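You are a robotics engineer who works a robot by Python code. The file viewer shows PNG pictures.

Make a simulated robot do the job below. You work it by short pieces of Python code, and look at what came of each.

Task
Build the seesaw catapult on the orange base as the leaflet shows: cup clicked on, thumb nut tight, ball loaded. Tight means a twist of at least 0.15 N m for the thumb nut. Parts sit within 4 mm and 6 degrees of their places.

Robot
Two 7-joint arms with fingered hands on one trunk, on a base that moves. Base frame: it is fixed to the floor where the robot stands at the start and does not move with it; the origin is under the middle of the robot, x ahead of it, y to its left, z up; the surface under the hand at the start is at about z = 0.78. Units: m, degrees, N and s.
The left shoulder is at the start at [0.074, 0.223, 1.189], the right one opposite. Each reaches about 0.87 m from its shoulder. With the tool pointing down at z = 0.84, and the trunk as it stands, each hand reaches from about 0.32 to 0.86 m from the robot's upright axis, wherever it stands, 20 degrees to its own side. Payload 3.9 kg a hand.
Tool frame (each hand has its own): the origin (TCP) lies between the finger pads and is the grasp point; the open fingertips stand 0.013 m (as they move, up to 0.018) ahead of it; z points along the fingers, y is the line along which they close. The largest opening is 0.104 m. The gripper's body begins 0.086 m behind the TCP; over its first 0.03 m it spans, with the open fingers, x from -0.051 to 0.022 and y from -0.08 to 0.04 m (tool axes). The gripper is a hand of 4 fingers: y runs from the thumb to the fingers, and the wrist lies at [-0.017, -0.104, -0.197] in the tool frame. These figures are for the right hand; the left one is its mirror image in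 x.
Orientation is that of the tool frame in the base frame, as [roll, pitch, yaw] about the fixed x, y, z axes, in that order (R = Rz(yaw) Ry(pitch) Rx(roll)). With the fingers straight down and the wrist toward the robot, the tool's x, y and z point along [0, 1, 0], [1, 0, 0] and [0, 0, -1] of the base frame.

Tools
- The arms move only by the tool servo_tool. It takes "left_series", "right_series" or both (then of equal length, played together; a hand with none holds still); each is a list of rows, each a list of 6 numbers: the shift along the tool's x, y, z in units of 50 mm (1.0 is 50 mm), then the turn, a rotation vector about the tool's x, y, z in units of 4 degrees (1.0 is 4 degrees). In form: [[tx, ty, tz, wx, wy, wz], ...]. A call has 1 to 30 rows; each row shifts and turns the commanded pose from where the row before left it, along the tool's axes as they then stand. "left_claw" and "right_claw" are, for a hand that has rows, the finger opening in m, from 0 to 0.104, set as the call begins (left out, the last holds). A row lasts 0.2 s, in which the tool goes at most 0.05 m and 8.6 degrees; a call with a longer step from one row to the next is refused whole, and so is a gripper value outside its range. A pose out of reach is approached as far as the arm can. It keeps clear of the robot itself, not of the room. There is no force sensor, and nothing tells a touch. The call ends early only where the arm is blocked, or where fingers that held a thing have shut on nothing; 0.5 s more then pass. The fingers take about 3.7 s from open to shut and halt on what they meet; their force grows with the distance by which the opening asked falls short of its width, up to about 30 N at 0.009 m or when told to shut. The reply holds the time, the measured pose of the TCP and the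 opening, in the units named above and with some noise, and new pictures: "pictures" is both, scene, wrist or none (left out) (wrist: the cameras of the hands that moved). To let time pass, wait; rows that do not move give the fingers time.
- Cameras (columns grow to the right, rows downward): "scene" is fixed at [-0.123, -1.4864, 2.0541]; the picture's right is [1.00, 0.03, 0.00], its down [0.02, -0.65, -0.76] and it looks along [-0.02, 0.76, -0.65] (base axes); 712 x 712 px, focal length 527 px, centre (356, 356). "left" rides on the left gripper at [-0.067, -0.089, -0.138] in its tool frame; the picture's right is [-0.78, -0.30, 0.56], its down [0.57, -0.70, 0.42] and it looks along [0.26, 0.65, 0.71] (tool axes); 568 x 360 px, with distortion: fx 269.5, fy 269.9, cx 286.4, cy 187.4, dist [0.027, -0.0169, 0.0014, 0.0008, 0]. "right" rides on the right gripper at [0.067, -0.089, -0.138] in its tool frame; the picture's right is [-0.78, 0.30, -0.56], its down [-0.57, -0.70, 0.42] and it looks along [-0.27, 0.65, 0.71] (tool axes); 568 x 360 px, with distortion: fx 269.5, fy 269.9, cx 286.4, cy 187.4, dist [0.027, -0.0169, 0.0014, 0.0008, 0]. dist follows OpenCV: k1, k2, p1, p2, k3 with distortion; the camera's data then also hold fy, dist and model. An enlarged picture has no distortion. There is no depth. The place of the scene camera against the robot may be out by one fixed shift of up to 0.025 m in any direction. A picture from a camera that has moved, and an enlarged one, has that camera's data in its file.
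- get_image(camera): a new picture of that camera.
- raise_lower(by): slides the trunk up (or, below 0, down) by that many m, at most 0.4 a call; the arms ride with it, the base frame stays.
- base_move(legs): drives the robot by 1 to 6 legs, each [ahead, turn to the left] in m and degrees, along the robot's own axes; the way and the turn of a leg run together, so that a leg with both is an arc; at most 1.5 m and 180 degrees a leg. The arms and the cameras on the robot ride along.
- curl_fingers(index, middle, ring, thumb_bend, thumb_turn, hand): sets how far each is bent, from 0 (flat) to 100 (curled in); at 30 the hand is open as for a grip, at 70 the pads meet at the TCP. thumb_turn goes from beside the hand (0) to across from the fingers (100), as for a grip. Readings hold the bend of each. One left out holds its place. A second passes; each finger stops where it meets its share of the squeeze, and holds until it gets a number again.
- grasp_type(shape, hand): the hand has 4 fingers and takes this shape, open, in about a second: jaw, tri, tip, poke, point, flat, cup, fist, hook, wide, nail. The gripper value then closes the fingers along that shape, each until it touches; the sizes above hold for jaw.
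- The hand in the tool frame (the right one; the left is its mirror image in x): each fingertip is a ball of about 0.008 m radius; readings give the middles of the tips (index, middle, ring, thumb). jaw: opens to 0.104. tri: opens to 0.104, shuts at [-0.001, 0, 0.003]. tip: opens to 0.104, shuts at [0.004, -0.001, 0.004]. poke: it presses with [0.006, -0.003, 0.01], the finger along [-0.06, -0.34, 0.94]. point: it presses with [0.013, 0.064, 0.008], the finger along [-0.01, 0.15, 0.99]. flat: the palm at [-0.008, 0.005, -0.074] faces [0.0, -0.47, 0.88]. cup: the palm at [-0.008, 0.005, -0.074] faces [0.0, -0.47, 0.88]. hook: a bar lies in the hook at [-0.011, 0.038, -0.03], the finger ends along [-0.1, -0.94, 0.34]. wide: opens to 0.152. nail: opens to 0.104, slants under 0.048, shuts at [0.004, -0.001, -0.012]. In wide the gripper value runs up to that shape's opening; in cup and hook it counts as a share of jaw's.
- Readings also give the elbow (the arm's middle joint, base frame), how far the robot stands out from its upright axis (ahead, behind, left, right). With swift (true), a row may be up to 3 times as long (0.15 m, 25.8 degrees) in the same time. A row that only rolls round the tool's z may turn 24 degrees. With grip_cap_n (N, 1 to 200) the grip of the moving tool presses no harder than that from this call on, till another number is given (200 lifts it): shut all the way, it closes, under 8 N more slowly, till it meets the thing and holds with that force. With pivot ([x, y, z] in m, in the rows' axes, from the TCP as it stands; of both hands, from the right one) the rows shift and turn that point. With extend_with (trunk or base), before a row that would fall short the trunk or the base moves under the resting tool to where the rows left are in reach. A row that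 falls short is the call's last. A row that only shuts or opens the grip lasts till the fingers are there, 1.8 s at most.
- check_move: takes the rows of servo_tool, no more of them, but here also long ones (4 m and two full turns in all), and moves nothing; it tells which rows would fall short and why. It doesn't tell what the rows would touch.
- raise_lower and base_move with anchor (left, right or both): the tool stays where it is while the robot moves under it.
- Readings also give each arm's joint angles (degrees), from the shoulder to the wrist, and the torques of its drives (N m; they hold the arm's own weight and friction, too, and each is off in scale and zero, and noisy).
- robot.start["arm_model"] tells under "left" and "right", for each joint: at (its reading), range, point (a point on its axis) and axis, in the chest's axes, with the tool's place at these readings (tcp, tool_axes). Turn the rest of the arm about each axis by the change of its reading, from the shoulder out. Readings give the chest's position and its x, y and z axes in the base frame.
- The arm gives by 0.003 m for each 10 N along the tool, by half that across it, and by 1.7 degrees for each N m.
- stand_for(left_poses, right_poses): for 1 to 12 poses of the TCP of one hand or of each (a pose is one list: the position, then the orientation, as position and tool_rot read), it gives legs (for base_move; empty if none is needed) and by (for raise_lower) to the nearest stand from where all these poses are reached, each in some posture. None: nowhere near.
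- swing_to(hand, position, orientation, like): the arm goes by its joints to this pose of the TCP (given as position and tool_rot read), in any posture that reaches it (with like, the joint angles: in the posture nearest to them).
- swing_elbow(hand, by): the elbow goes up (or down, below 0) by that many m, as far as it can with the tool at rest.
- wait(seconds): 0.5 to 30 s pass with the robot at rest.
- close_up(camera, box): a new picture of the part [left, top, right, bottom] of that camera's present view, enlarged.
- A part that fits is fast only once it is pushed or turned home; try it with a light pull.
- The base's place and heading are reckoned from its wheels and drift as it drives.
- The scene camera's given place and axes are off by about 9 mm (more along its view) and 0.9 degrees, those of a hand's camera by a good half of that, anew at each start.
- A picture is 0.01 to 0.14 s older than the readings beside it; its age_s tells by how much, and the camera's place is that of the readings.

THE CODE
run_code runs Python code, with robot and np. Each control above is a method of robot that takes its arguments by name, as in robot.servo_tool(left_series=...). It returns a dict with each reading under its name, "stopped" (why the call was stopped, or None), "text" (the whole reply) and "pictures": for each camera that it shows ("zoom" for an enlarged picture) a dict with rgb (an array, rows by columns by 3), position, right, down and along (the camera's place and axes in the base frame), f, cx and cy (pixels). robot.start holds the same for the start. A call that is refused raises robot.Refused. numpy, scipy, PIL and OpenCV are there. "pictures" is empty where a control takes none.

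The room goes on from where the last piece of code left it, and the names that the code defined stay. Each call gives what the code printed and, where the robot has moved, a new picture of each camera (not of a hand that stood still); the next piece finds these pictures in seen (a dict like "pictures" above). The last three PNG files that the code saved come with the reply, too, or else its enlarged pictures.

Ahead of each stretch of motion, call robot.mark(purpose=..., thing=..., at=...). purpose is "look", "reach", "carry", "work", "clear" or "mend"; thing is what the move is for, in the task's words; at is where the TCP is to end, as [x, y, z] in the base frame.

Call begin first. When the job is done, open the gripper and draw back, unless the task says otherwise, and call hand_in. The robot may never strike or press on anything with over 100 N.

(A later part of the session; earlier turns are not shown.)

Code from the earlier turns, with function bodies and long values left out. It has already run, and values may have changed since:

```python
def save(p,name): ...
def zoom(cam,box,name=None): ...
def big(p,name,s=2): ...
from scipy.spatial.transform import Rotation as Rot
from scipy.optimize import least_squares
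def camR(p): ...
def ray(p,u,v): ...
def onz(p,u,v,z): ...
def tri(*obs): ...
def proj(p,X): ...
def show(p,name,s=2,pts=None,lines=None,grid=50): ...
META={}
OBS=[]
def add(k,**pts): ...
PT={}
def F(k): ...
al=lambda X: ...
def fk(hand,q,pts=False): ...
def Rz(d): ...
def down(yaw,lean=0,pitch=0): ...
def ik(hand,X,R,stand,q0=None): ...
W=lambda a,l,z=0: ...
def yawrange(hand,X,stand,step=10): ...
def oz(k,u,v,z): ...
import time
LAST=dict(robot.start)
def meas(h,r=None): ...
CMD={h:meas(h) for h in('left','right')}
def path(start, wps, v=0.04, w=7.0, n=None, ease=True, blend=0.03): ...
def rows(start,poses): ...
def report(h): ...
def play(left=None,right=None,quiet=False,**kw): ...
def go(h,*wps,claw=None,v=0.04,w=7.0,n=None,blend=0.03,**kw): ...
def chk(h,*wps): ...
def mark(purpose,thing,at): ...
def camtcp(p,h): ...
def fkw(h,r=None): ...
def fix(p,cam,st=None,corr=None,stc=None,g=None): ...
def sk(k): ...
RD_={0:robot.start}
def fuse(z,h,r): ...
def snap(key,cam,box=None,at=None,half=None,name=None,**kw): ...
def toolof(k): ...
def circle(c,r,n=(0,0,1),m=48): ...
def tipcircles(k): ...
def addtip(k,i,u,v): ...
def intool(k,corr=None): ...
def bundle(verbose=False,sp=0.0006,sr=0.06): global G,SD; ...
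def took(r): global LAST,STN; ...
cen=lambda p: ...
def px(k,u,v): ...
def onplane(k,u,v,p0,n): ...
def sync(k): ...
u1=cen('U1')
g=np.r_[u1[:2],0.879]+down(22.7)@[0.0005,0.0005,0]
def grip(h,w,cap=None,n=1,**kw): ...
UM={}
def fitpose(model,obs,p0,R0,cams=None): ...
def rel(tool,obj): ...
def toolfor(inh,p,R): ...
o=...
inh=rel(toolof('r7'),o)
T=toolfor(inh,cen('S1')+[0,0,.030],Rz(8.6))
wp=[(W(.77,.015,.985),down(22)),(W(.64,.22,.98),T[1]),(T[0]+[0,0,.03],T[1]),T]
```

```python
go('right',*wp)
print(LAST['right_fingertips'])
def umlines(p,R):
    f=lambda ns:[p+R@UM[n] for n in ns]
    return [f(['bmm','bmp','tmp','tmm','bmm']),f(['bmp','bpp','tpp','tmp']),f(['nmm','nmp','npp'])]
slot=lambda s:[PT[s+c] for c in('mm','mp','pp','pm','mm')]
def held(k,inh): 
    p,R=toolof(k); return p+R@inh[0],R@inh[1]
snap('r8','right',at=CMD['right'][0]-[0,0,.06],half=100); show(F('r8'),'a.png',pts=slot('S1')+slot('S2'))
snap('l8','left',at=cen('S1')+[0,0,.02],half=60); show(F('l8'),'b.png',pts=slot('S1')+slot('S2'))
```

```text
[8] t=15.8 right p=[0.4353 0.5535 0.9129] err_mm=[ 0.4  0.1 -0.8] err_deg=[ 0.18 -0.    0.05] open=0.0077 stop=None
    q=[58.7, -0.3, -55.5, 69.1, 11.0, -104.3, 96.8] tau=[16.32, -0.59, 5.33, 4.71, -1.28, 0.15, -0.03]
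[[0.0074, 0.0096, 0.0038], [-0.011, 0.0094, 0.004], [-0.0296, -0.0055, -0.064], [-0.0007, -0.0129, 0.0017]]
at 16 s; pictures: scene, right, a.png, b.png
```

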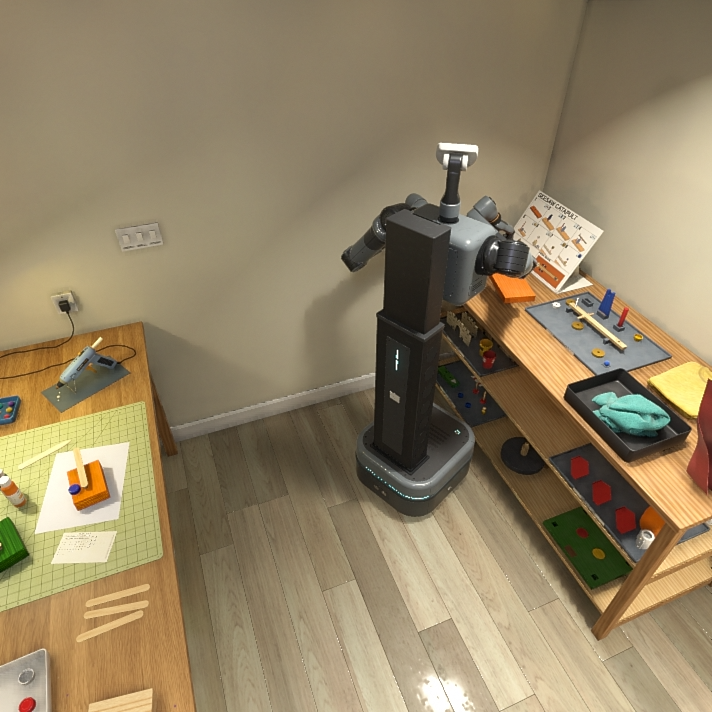

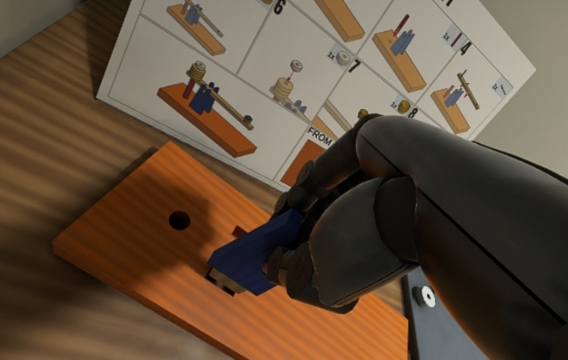

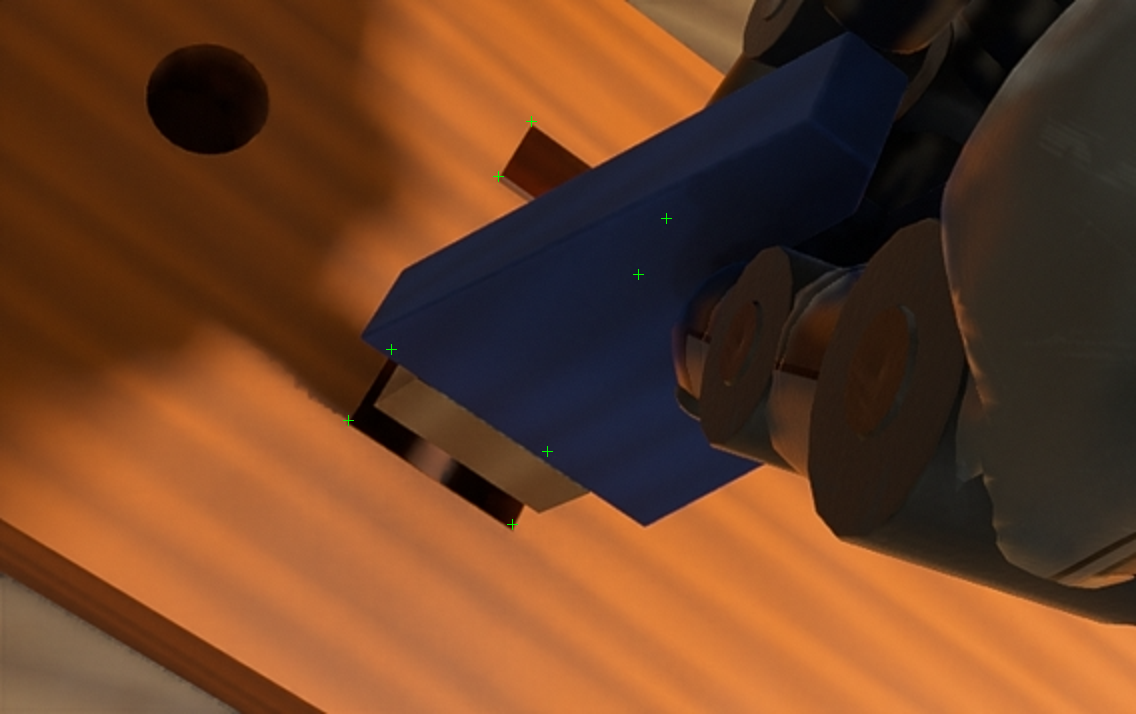

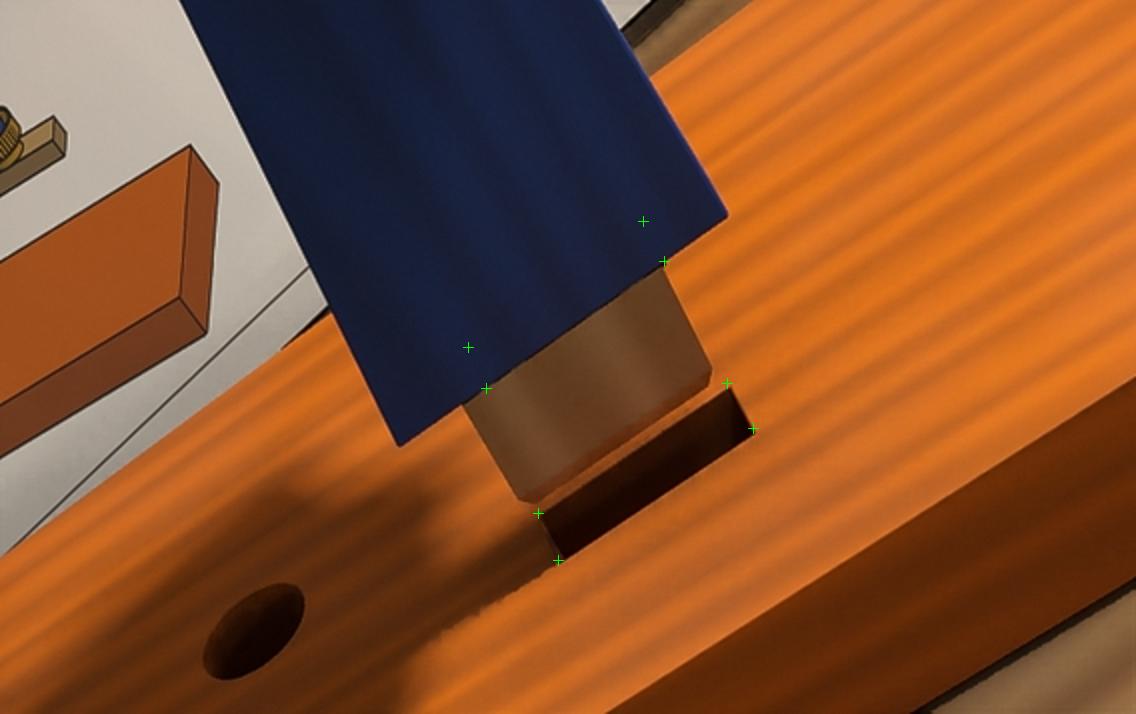

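```python
add('r8',hole=(208,98),S2pp=(533,125),S2mp=(499,178),S1mp=(347,422),S1mm=(512,530))
add('l8',hole=(254,631),S1mp=(560,563),S1pp=(540,514),S1pm=(730,385),S1mm=(756,431))
snap('r8b','right',[40,130,230,260],name='a.png')
t0=time.time(); bundle(); print(time.time()-t0)
o=fitpose(UM,{'r8':dict(tpp=(850,31),tmp=(812,121),bmp=(360,337),bpp=(403,269),bmm=(646,526),nmp=(374,404),nmm=(539,513)),'l8':dict(bmp=(399,447),bmm=(728,216),nmp=(520,500),nmm=(712,368))},cen('S1')+[0,0,.03],Rz(8.6))
print('offset mm',(o[0]-cen('S1'))*1000, rel(toolof('r8'),o))
for p in('S1','S2','O'): 
    d=PT[p+'mp']+PT[p+'pp']-PT[p+'mm']-PT[p+'pm']; print(p,cen(p),'yaw',np.degrees(np.arctan2(-d[0],d[1])).round(2))
```

```text
left mm [-5.5  0.8  0.4] deg [-0.5   0.26  0.37] sd [0.4 0.5 0.8] [0.08 0.09 0.07]
right mm [ 4.1 -0.5  7.2] deg [ 0.23 -0.45  0.74] sd [0.5 0.4 0.9] [0.08 0.08 0.07]
scene mm [-3.  10.8  1.2] deg [-0.15  0.01  0.48] sd [4.2 2.7 3. ] [0.05 0.09 0.07]
G [-2.2908  0.1226] -0.3602052363083305 cost 95.3 304
l1a rms 1.6 max 3.9 U2mp
('right', 5) [ 0.31 -0.29 -0.36] [-0.    0.   -0.02]
('right', 7) [-0.02 -0.01 -0.1 ] [ 0.   -0.   -0.01]
('right', 8) [-0.15 -0.08  0.3 ] [ 0.01 -0.01 -0.01]
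0.922997236251831
fit [0.4338 0.553  0.8385] rpy [0.33 0.25 8.76] res [ 1.5 -1.6 -1.2  0.8 -0.9  2.2  1.  -1.3 -2.8  0.2 -0.4  0.3 -0.1 -1.4  2.4  0.3  0.9  0.4 -2.1 -1.1  0.4 -1.7]
offset mm [-0.5806  0.6915 29.6757] (array([-0.0006, -0.002 ,  0.0742]), array([[-0.0612,  0.9981, -0.002 ],
       [ 0.9979,  0.0612,  0.0193],
       [ 0.0194, -0.0008, -0.9998]]))
S1 [0.4344 0.5524 0.8088] yaw 8.7
S2 [0.4818 0.5593 0.8088] yaw 8.56
O [0.4667 0.4964 0.8088] yaw 8.41
at 16 s; pictures: a.png
```

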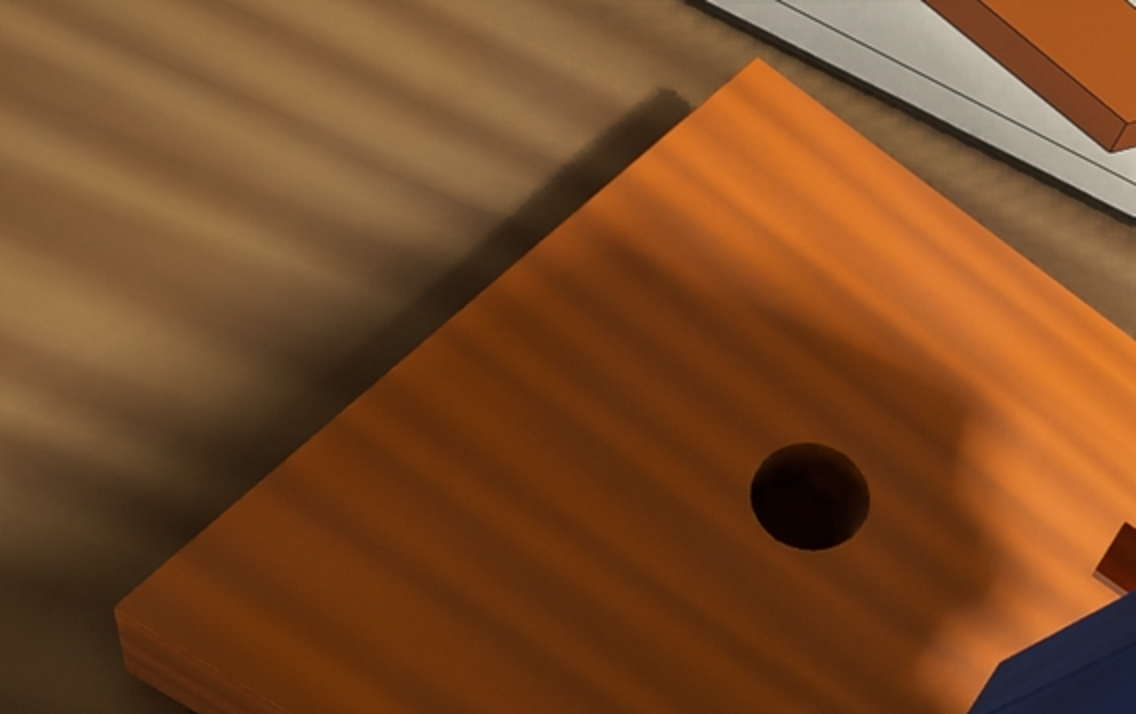

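```python
add('r8b',Opp=(758,57),Omp=(113,607),hole=(810,496))
def shift(h,d,rot=None,**kw):
    p,R=CMD[h]; return go(h,(p+np.array(d)/1000,R if rot is None else rot@R),**kw)
p,R=CMD['right']; q=p+[.0006,-.0007,0]
mark('work','first blue upright into its slot',q-[0,0,.03])
go('right',(q-[0,0,.006],R),(q-[0,0,.0315],R),v=0.005,blend=0.002)
print(LAST['right_fingertips'])
snap('l9','left',at=cen('S1')+[0,0,.02],half=60); show(F('l9'),'b.png',pts=slot('S1')+[PT['hole']],lines=umlines(cen('S1'),Rz(8.55)))
snap('r9','right',at=CMD['right'][0]-[0,0,.06],half=100); show(F('r9'),'a.png',pts=slot('S2')+[PT['hole']],lines=umlines(cen('S1'),Rz(8.55)))
```

```text
[9] t=17.6 right p=[0.4345 0.5528 0.8832] err_mm=[-1.   0.1  1. ] err_deg=[0.27 0.02 0.05] open=0.0075 stop=None
    q=[56.5, -0.6, -57.2, 67.0, 9.8, -100.9, 97.9] tau=[14.95, -2.1, 3.89, 3.6, -0.73, 0.17, 0.0]
[[0.0074, 0.0096, 0.0038], [-0.0112, 0.0086, 0.003], [-0.0296, -0.0055, -0.064], [-0.0007, -0.0129, 0.0017]]
at 18 s; pictures: scene, right, b.png, a.png
```

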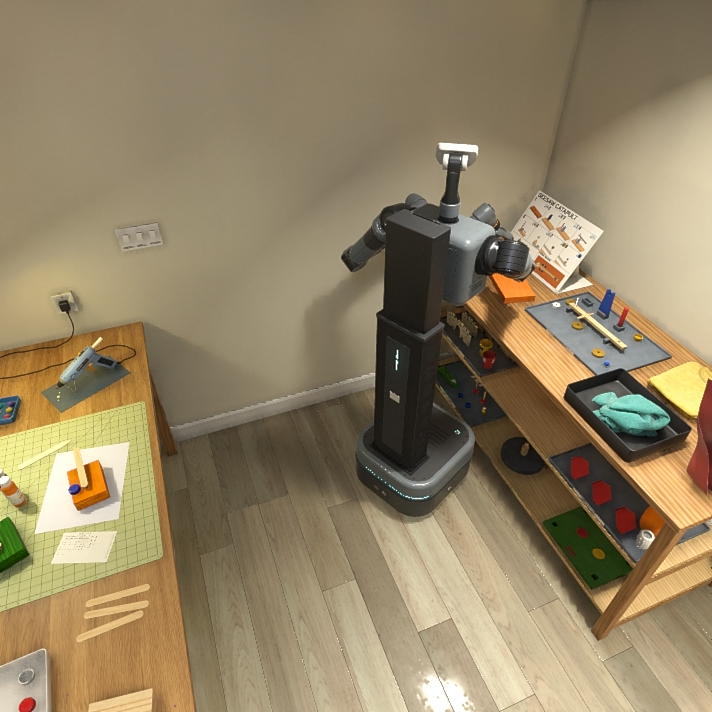

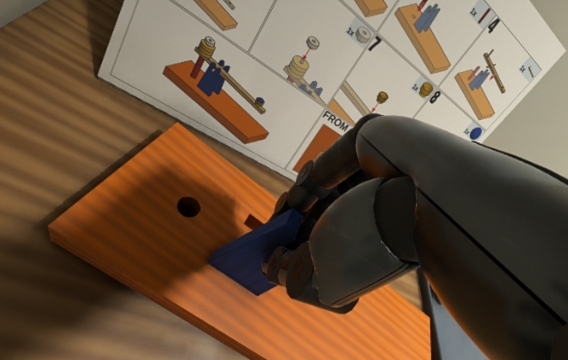

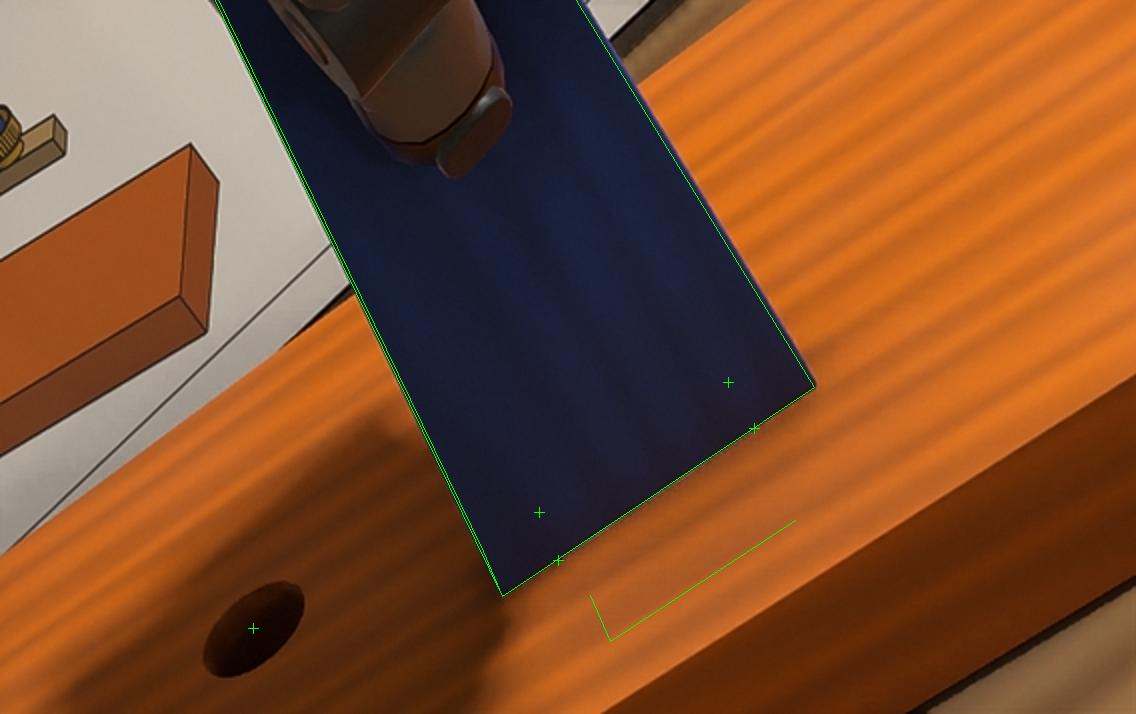

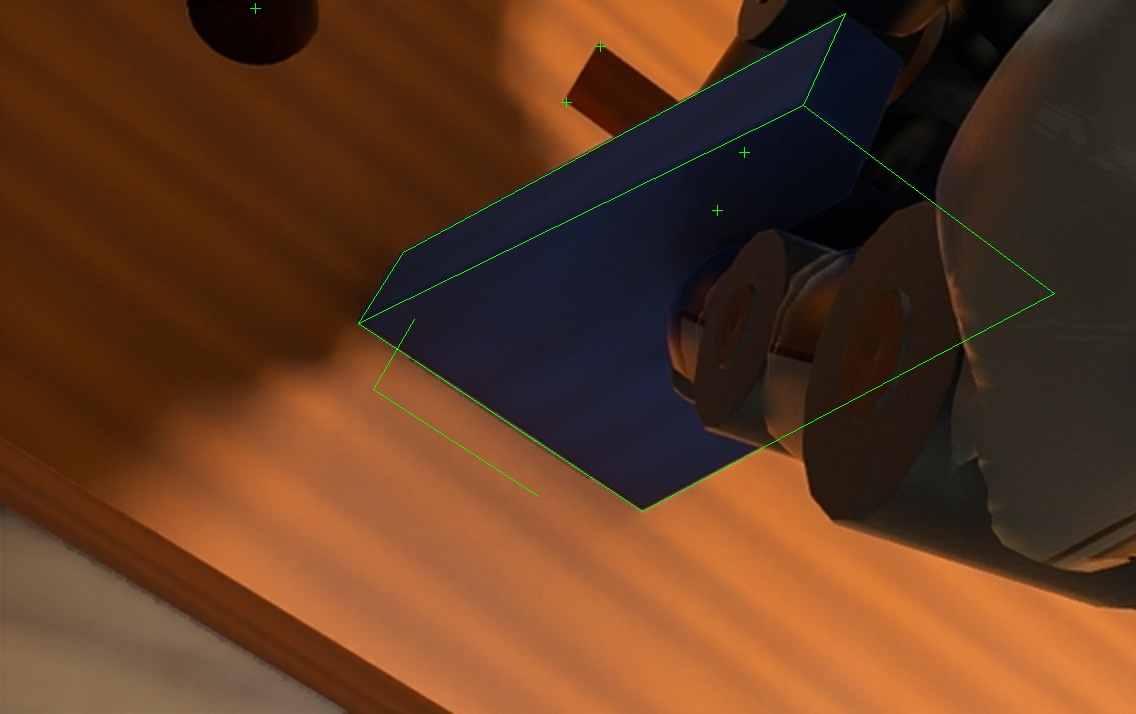

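```python
def wrench(h,r,r0,pt=None,only_force=True):
    x,Rt,P,AX=fk(h,r[h+'_joint angles'],True); C=np.array(r['chest axes']).T
    J=np.array([np.r_[C@np.cross(a,x-p),C@a] for a,p in zip(AX,P)]); d=np.array(r0[h+'_joint torques'])-np.array(r[h+'_joint torques'])
    w=1/np.array([.35,.35,.25,.2,.05,.05,.025])
    if only_force: J=J[:,:3]
    return np.linalg.lstsq(J*w[:,None],d*w,rcond=None)[0].round(2)
print(wrench('right',RD_[9],RD_[8]))
shift('right',[0,0,-3.5],n=2); print(wrench('right',LAST,RD_[8]),LAST['right_fingertips'])
snap('l10','left',at=cen('S1')+[0,0,.02],half=60); show(F('l10'),'a.png',pts=slot('S1')+[PT['hole']],lines=umlines(cen('S1'),Rz(8.55)))
shift('right',[0,0,7],n=3); print(wrench('right',LAST,RD_[8]),LAST['right_fingertips'])
snap('l11','left',at=cen('S1')+[0,0,.02],half=60); show(F('l11'),'b.png',pts=slot('S1')+[PT['hole']],lines=umlines(cen('S1'),Rz(8.55)))
```

```text
[ 0.5  -0.17  3.33]
[10] t=18.2 right p=[0.4343 0.553  0.8828] err_mm=[-1.2  0.3  4.1] err_deg=[ 0.61 -0.11  0.15] open=0.0076 stop=None
    q=[56.4, -0.8, -57.3, 66.7, 9.6, -100.6, 98.0] tau=[12.09, -2.28, 2.98, 2.41, 0.05, 0.42, 0.01]
[ 0.41 -1.5   8.93] [[0.0074, 0.0096, 0.0038], [-0.0112, 0.0086, 0.003], [-0.0296, -0.0055, -0.064], [-0.0007, -0.0129, 0.0017]]
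[11] t=19.1 right p=[0.4355 0.5528 0.8841] err_mm=[-0.   0.1 -1.6] err_deg=[0.35 0.14 0.15] open=0.008 stop=None
    q=[56.6, -0.7, -56.9, 67.0, 9.8, -101.1, 97.7] tau=[17.13, -1.28, 4.87, 4.54, -1.19, 0.04, -0.06]
[ 0.64  0.75 -0.35] [[0.0087, 0.0106, 0.0037], [-0.0112, 0.0086, 0.003], [-0.0296, -0.0055, -0.064], [-0.0007, -0.0129, 0.0017]]
at 19 s; pictures: scene, a.png, b.png
```

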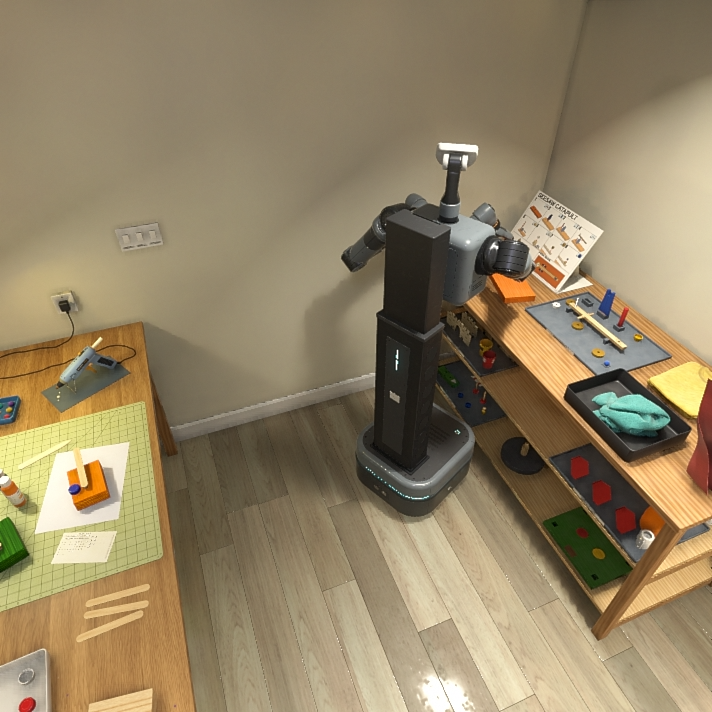

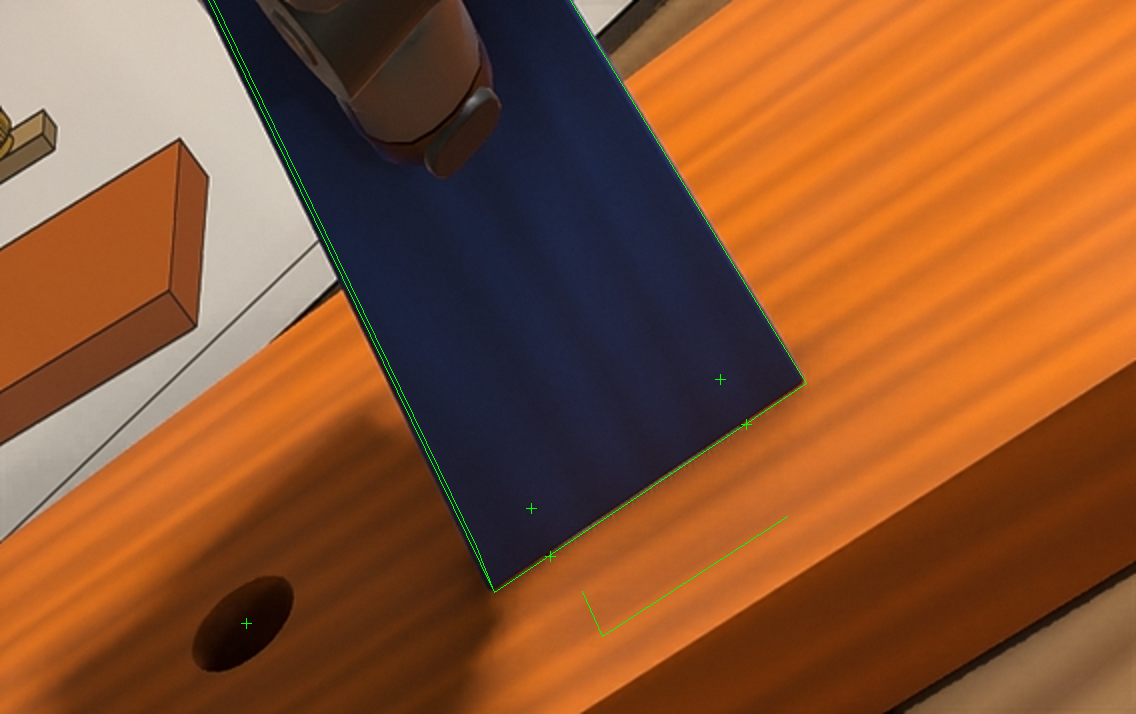

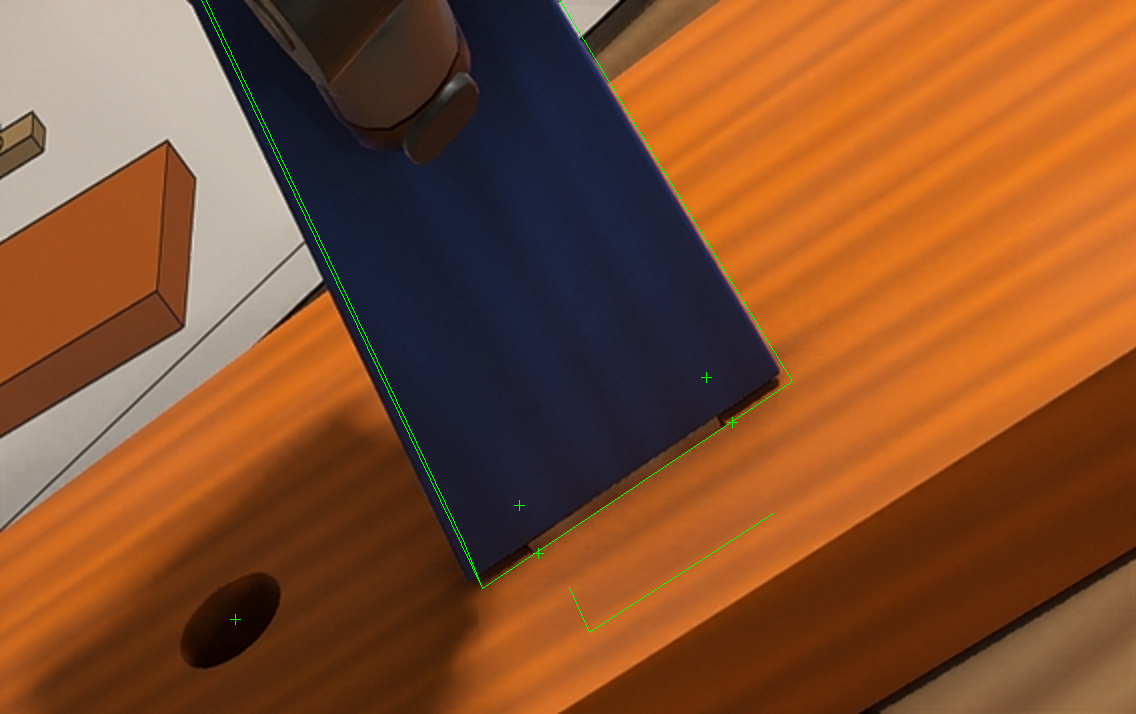

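```python
shift('right',[0,0,-7],n=3); print(wrench('right',LAST,RD_[8]))
p,R=CMD['right']
mark('clear','first blue upright',p+[0,0,.06])
play(right=[(p+[0,0,.002],R),(p+[0,0,.0035],R),(p+[0,0,.004],R),(p+[0,0,.004],R)],right_claw=0.028)
u2=cen('U2'); g=np.r_[u2[:2],0.879]+down(22.5)@[0.0008,0.0015,0]
mark('reach','second blue upright',g)
go('right',(p+[0,0,.085],R),(W(.68,.17,.975),down(17)),(g+[0,0,.09],down(22.5)),(g+[0,0,.05],down(22.5)),claw=0.03)
snap('l14','left',at=cen('S1')+[0,0,.02],half=80); show(F('l14'),'b.png',pts=slot('S1')+[PT['hole']],lines=umlines(cen('S1'),Rz(8.55)))
snap('r14','right',at=u2-[0,0,.05],half=90,name='a.png',pts=list(PT.values()))
print(toolof('r14')[0]-CMD['right'][0])
```

```text
[12] t=19.9 right p=[0.4346 0.553  0.8823] err_mm=[-0.9  0.3  3.6] err_deg=[ 0.39 -0.06  0.15] open=0.0081 stop=None
    q=[56.4, -0.8, -57.1, 66.6, 9.5, -100.6, 97.9] tau=[12.04, -2.14, 3.13, 2.6, -0.04, 0.46, -0.03]
[ 0.41 -1.54  8.5 ]
[13] t=21.2 right p=[0.4346 0.552  0.8828] err_mm=[-0.9 -0.7  0.1] err_deg=[0.25 0.12 0.15] open=0.0283 stop=None
    q=[56.2, -0.7, -57.0, 66.9, 9.5, -100.9, 97.8] tau=[16.44, -1.23, 5.06, 4.58, -1.21, 0.13, -0.01]
[14] t=25.0 right p=[0.8011 0.227  0.9293] err_mm=[-1.4  0.9  0.3] err_deg=[ 0.25 -0.33  0.3 ] open=0.0311 stop=None
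    q=[21.7, 65.0, -23.6, 104.1, 37.2, -72.9, 58.2] tau=[12.71, 10.09, 8.68, 2.67, -1.13, 0.6, -0.03]
[-0.0007  0.0008  0.0004]
at 25 s; pictures: scene, right, b.png, a.png
```

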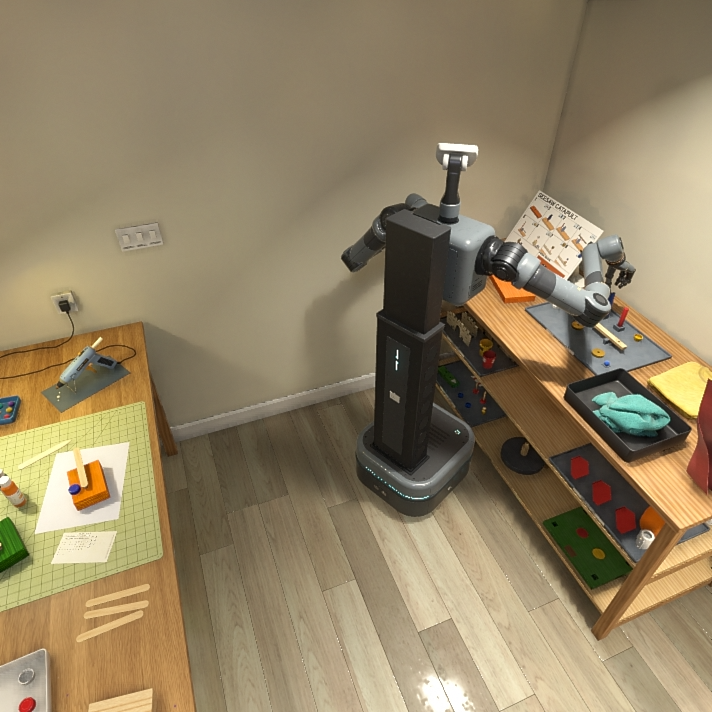

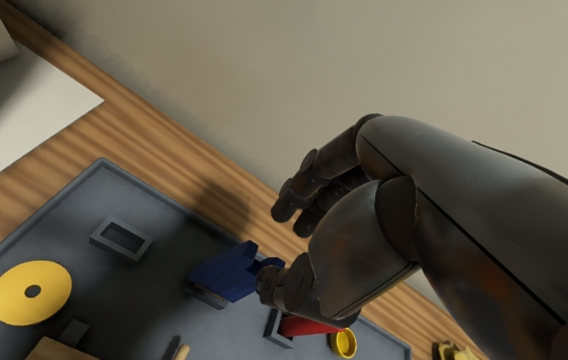

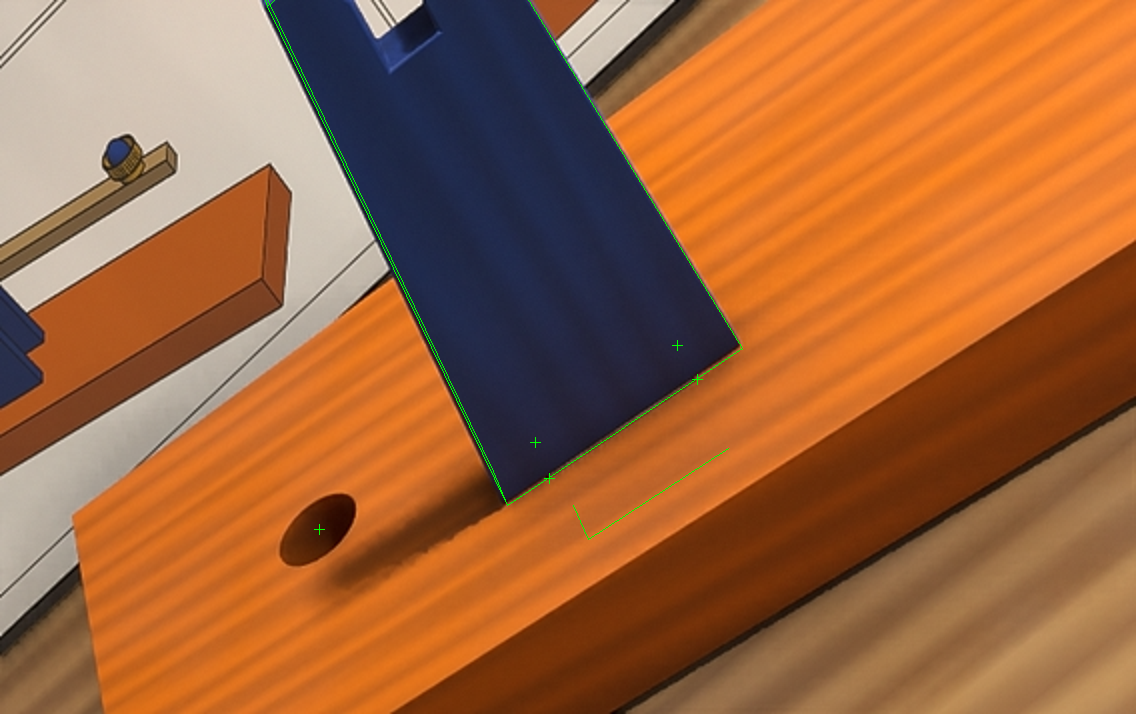

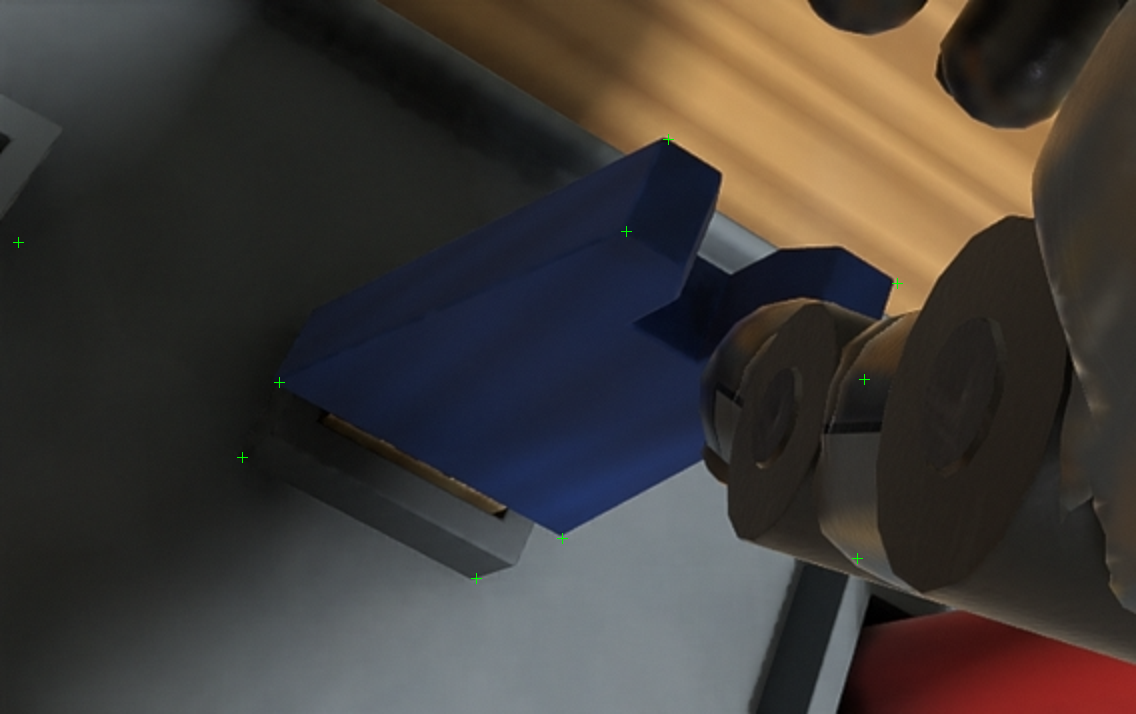

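```python
add('r14',U2pp=(666,137),U2mp=(624,230),U2pm=(894,280),U2bmp=(277,382),U2bmm=(561,536),H2bmm=(472,578))
snap('r14b','right',[0,200,170,340],name='c.png')
sync('r14')
go('right',(g+[0,0,.001],down(22.5)),claw=0.026,v=0.02)
grip('right',0.0,cap=22)
mark('carry','second blue upright',cen('S2')+[0,0,.075])
go('right',(CMD['right'][0]+[0,0,.05],down(22.5)),(W(.80,-.09,.985),down(22.5)),v=0.03)
print(LAST['right_fingertips'])
snap('r17','right',at=CMD['right'][0]-[0,0,.035],half=90); show(F('r17'),'a.png',lines=umlines(*held('r17',inh)))
snap('s17','scene',at=CMD['right'][0]-[0,0,.03],half=30); show(F('s17'),'b.png',1.5,lines=umlines(*held('r17',inh)))
```

```text
[15] t=26.3 right p=[0.8035 0.2253 0.8787] err_mm=[ 1.  -0.8 -1.3] err_deg=[ 0.11  0.26 -0.3 ] open=0.026 stop=None
    q=[19.7, 61.5, -26.6, 100.1, 32.6, -68.2, 59.3] tau=[12.98, 9.51, 8.53, 2.93, -1.09, 0.5, -0.02]
[16] t=27.8 right p=[0.8036 0.2252 0.8788] err_mm=[ 1.1 -0.9 -1.2] err_deg=[ 0.11  0.26 -0.3 ] open=0.0069 stop=None
    q=[19.7, 61.5, -26.5, 100.1, 32.6, -68.2, 59.3] tau=[12.95, 9.27, 8.53, 3.08, -1.15, 0.57, 0.03]
    tips [[0.0084, 0.0106, 0.0041], [-0.0104, 0.0107, 0.0038], [-0.0303, -0.0068, -0.059], [-0.0001, -0.0123, 0.0022]]
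[17] t=29.4 right p=[0.7705 0.2352 0.9832] err_mm=[ 0.6  0.1 -1.8] err_deg=[-0.3  0.2 -0.3] open=0.007 stop=None
    q=[24.9, 66.8, -21.1, 111.4, 40.7, -82.8, 60.7] tau=[13.53, 8.69, 8.7, 1.88, -1.05, 0.51, -0.09]
[[0.0084, 0.0106, 0.0041], [-0.0104, 0.0107, 0.0038], [-0.0294, -0.0047, -0.0643], [-0.0001, -0.0123, 0.0022]]
at 29 s; pictures: scene, right, c.png, a.png, b.png
```

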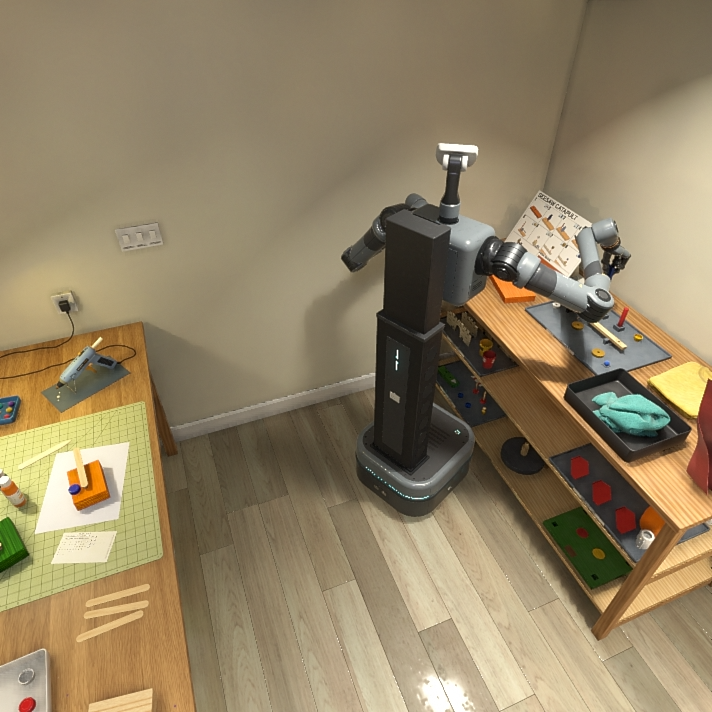

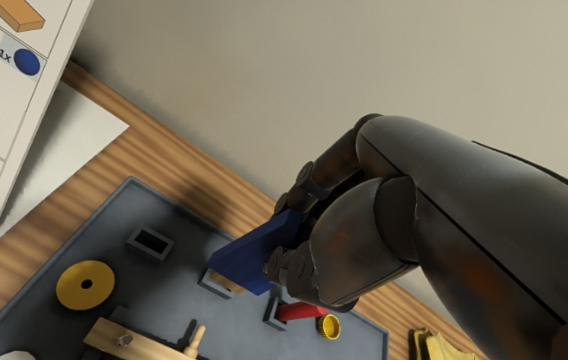

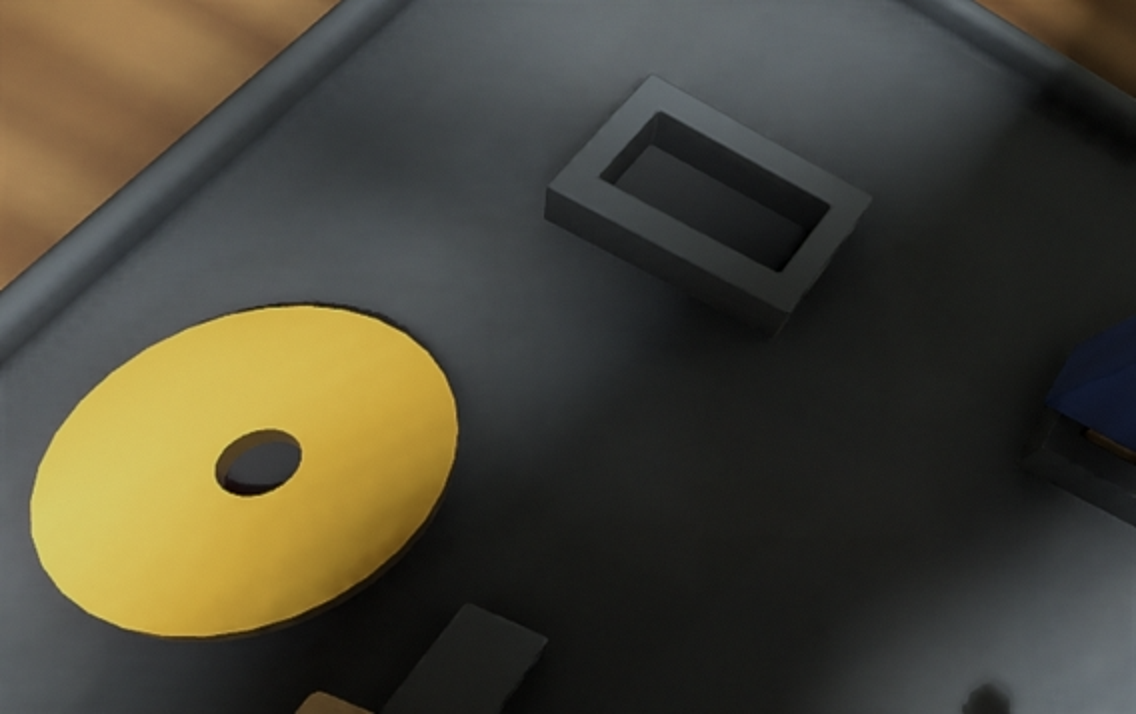

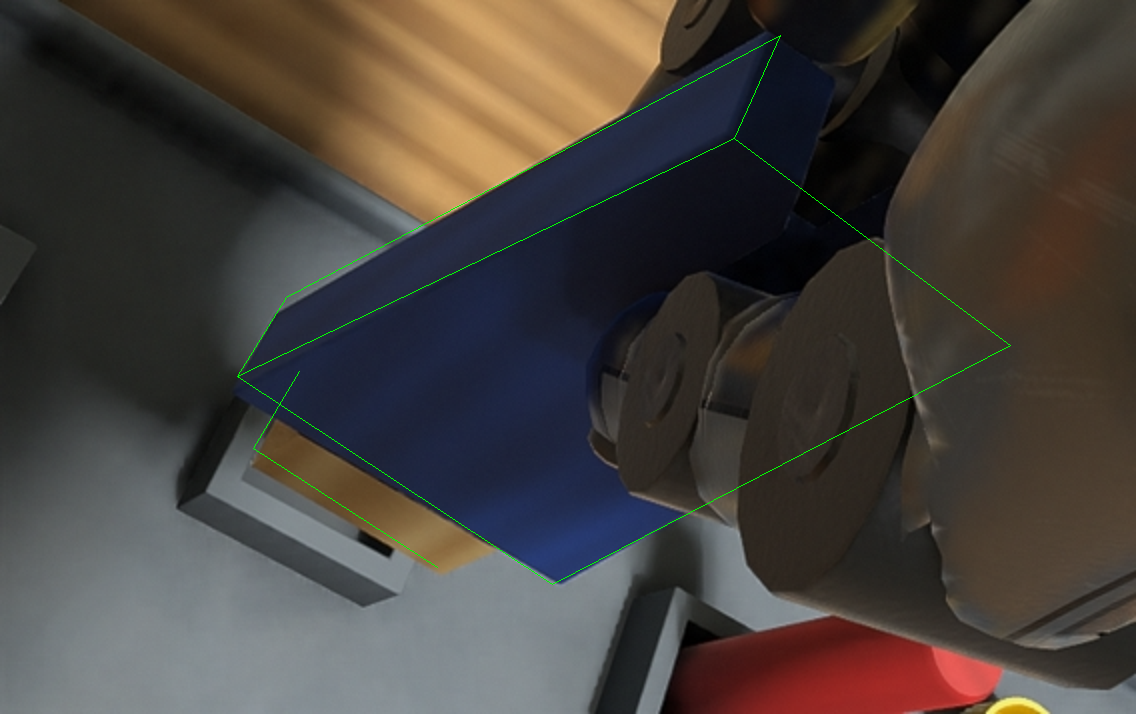

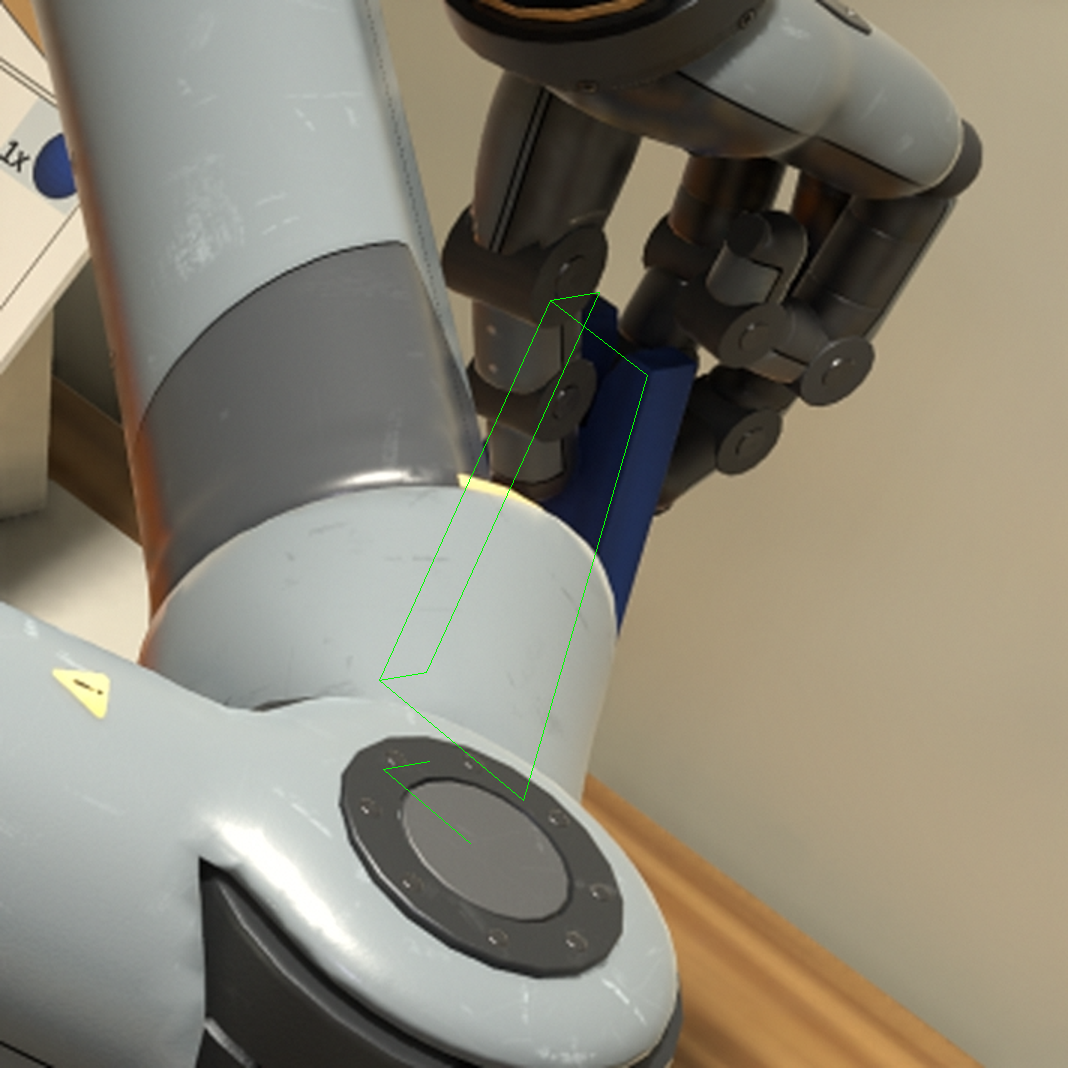

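```python
add('r14b',dA=(258,462),H1bmp=(545,218),H1bmm=(776,336))
add('r17',H2bmp=(177,508),H2bmm=(362,606))
bundle()
for sx,a in((-1,'m'),(1,'p')):
    for sy,b in((-1,'m'),(1,'p')):
        UM['t'+a+b]=np.array([.006*sx,.016*sy,.0997]); UM['b'+a+b]=np.array([.006*sx,.025*sy,0])
fitpose(UM,{'r8':dict(tpp=(850,31),tmp=(812,121),bmp=(360,337),bpp=(403,269),bmm=(646,526),nmp=(374,404),nmm=(539,513)),'l8':dict(bmp=(399,447),bmm=(728,216),nmp=(520,500),nmm=(712,368))},cen('S1')+[0,0,.03],Rz(8.6))
fitpose(UM,{'r8':dict(tpp=(850,31),tmp=(812,121),bmp=(360,337),bpp=(403,269),bmm=(646,526),nmp=(374,404),nmm=(539,513))},cen('S1')+[0,0,.03],Rz(8.6))
o=fitpose(UM,{'r17':dict(tpp=(769,31),tmp=(727,133),bmp=(234,391),bpp=(279,312),bmm=(561,585),nmp=(251,466),nmm=(440,574)),'s17':dict(tmm=(652,372),tpm=(696,365))},*held('r17',inh))
inh2=rel(toolof('r17'),o); print(inh2)
snap('r17b','right',[50,240,240,360],name='c.png')
sync('r17')
T=toolfor(inh2,cen('S2')+[0,0,.031],Rz(8.55)); print(T)
assert abs(inh2[1][0,0])<.05 and np.linalg.norm(inh2[0]-inh[0])<.004
go('right',(W(.76,.015,.99),down(20)),(W(.665,.22,.99),T[1]),(T[0]+[0,0,.06],T[1]),T)
snap('r18','right',at=CMD['right'][0]-[0,0,.06],half=115); show(F('r18'),'a.png',pts=slot('S2')+[PT['hole']])
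snap('l18','left',at=cen('S1')+[0,0,.04],half=80); show(F('l18'),'b.png',pts=slot('S2')+[PT['hole']])
```

```text
left mm [-5.5  0.8  0.4] deg [-0.5   0.26  0.37] sd [0.4 0.5 0.8] [0.08 0.08 0.07]
right mm [ 4.1 -0.4  7.2] deg [ 0.24 -0.45  0.74] sd [0.5 0.4 0.9] [0.07 0.07 0.06]
scene mm [-2.7 10.6  1.1] deg [-0.15  0.    0.49] sd [3.8 2.7 2.7] [0.05 0.09 0.07]
G [-2.2822  0.2146] -0.36574898944836187 cost 99.8 332
l1a rms 1.6 max 4.1 U2mp
('right', 8) [-0.15 -0.06  0.27] [ 0.02 -0.02 -0.02]
('right', 14) [0.21 0.23 0.04] [0.   0.03 0.01]
('right', 17) [-0.11 -0.26 -0.04] [ 0.01 -0.01  0.  ]
fit [0.4339 0.553  0.8384] rpy [0.45 0.14 8.8 ] res [ 1.7 -1.6 -1.1  0.9 -2.9  0.7 -1.  -2.9 -0.6  1.6 -0.2  0.  -0.1 -1.7  0.3  1.9  4.5 -1.2 -1.8 -1.2  0.8 -1.5]
fit [0.4348 0.5525 0.8364] rpy [0.51 0.57 8.82] res [ 0.9 -0.5 -0.7  0.1 -0.6  1.6  0.6 -1.2 -1.2  0.7  1.2  1.  -0.1 -1.7]
fit [0.7686 0.2333 0.909 ] rpy [-0.93  1.89 20.88] res [-1.  -1.2 -0.1  1.7 -2.6  0.7 -0.9 -2.1 -0.4  2.6  1.9 -1.9  1.6  0.6  0.4  0.6  3.2 -1.1]
(array([-0.0015, -0.0024,  0.0751]), array([[-0.0236,  0.9997,  0.0116],
       [ 0.9993,  0.0233,  0.0293],
       [ 0.029 ,  0.0123, -0.9995]]))
(array([0.4819, 0.56  , 0.915 ]), array([[-0.172 ,  0.9847,  0.0269],
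       [ 0.985 ,  0.1716,  0.0165],
       [ 0.0116,  0.0293, -0.9995]]))
[18] t=32.7 right p=[0.4817 0.5577 0.9166] err_mm=[-0.2 -2.3  1.6] err_deg=[0.32 0.14 0.2 ] open=0.007 stop=None
    q=[68.3, 10.5, -67.1, 70.1, 29.0, -98.7, 105.1] tau=[17.8, 2.21, 7.02, 2.67, -1.34, 0.04, 0.0]
at 33 s; pictures: scene, right, c.png, a.png, b.png
```

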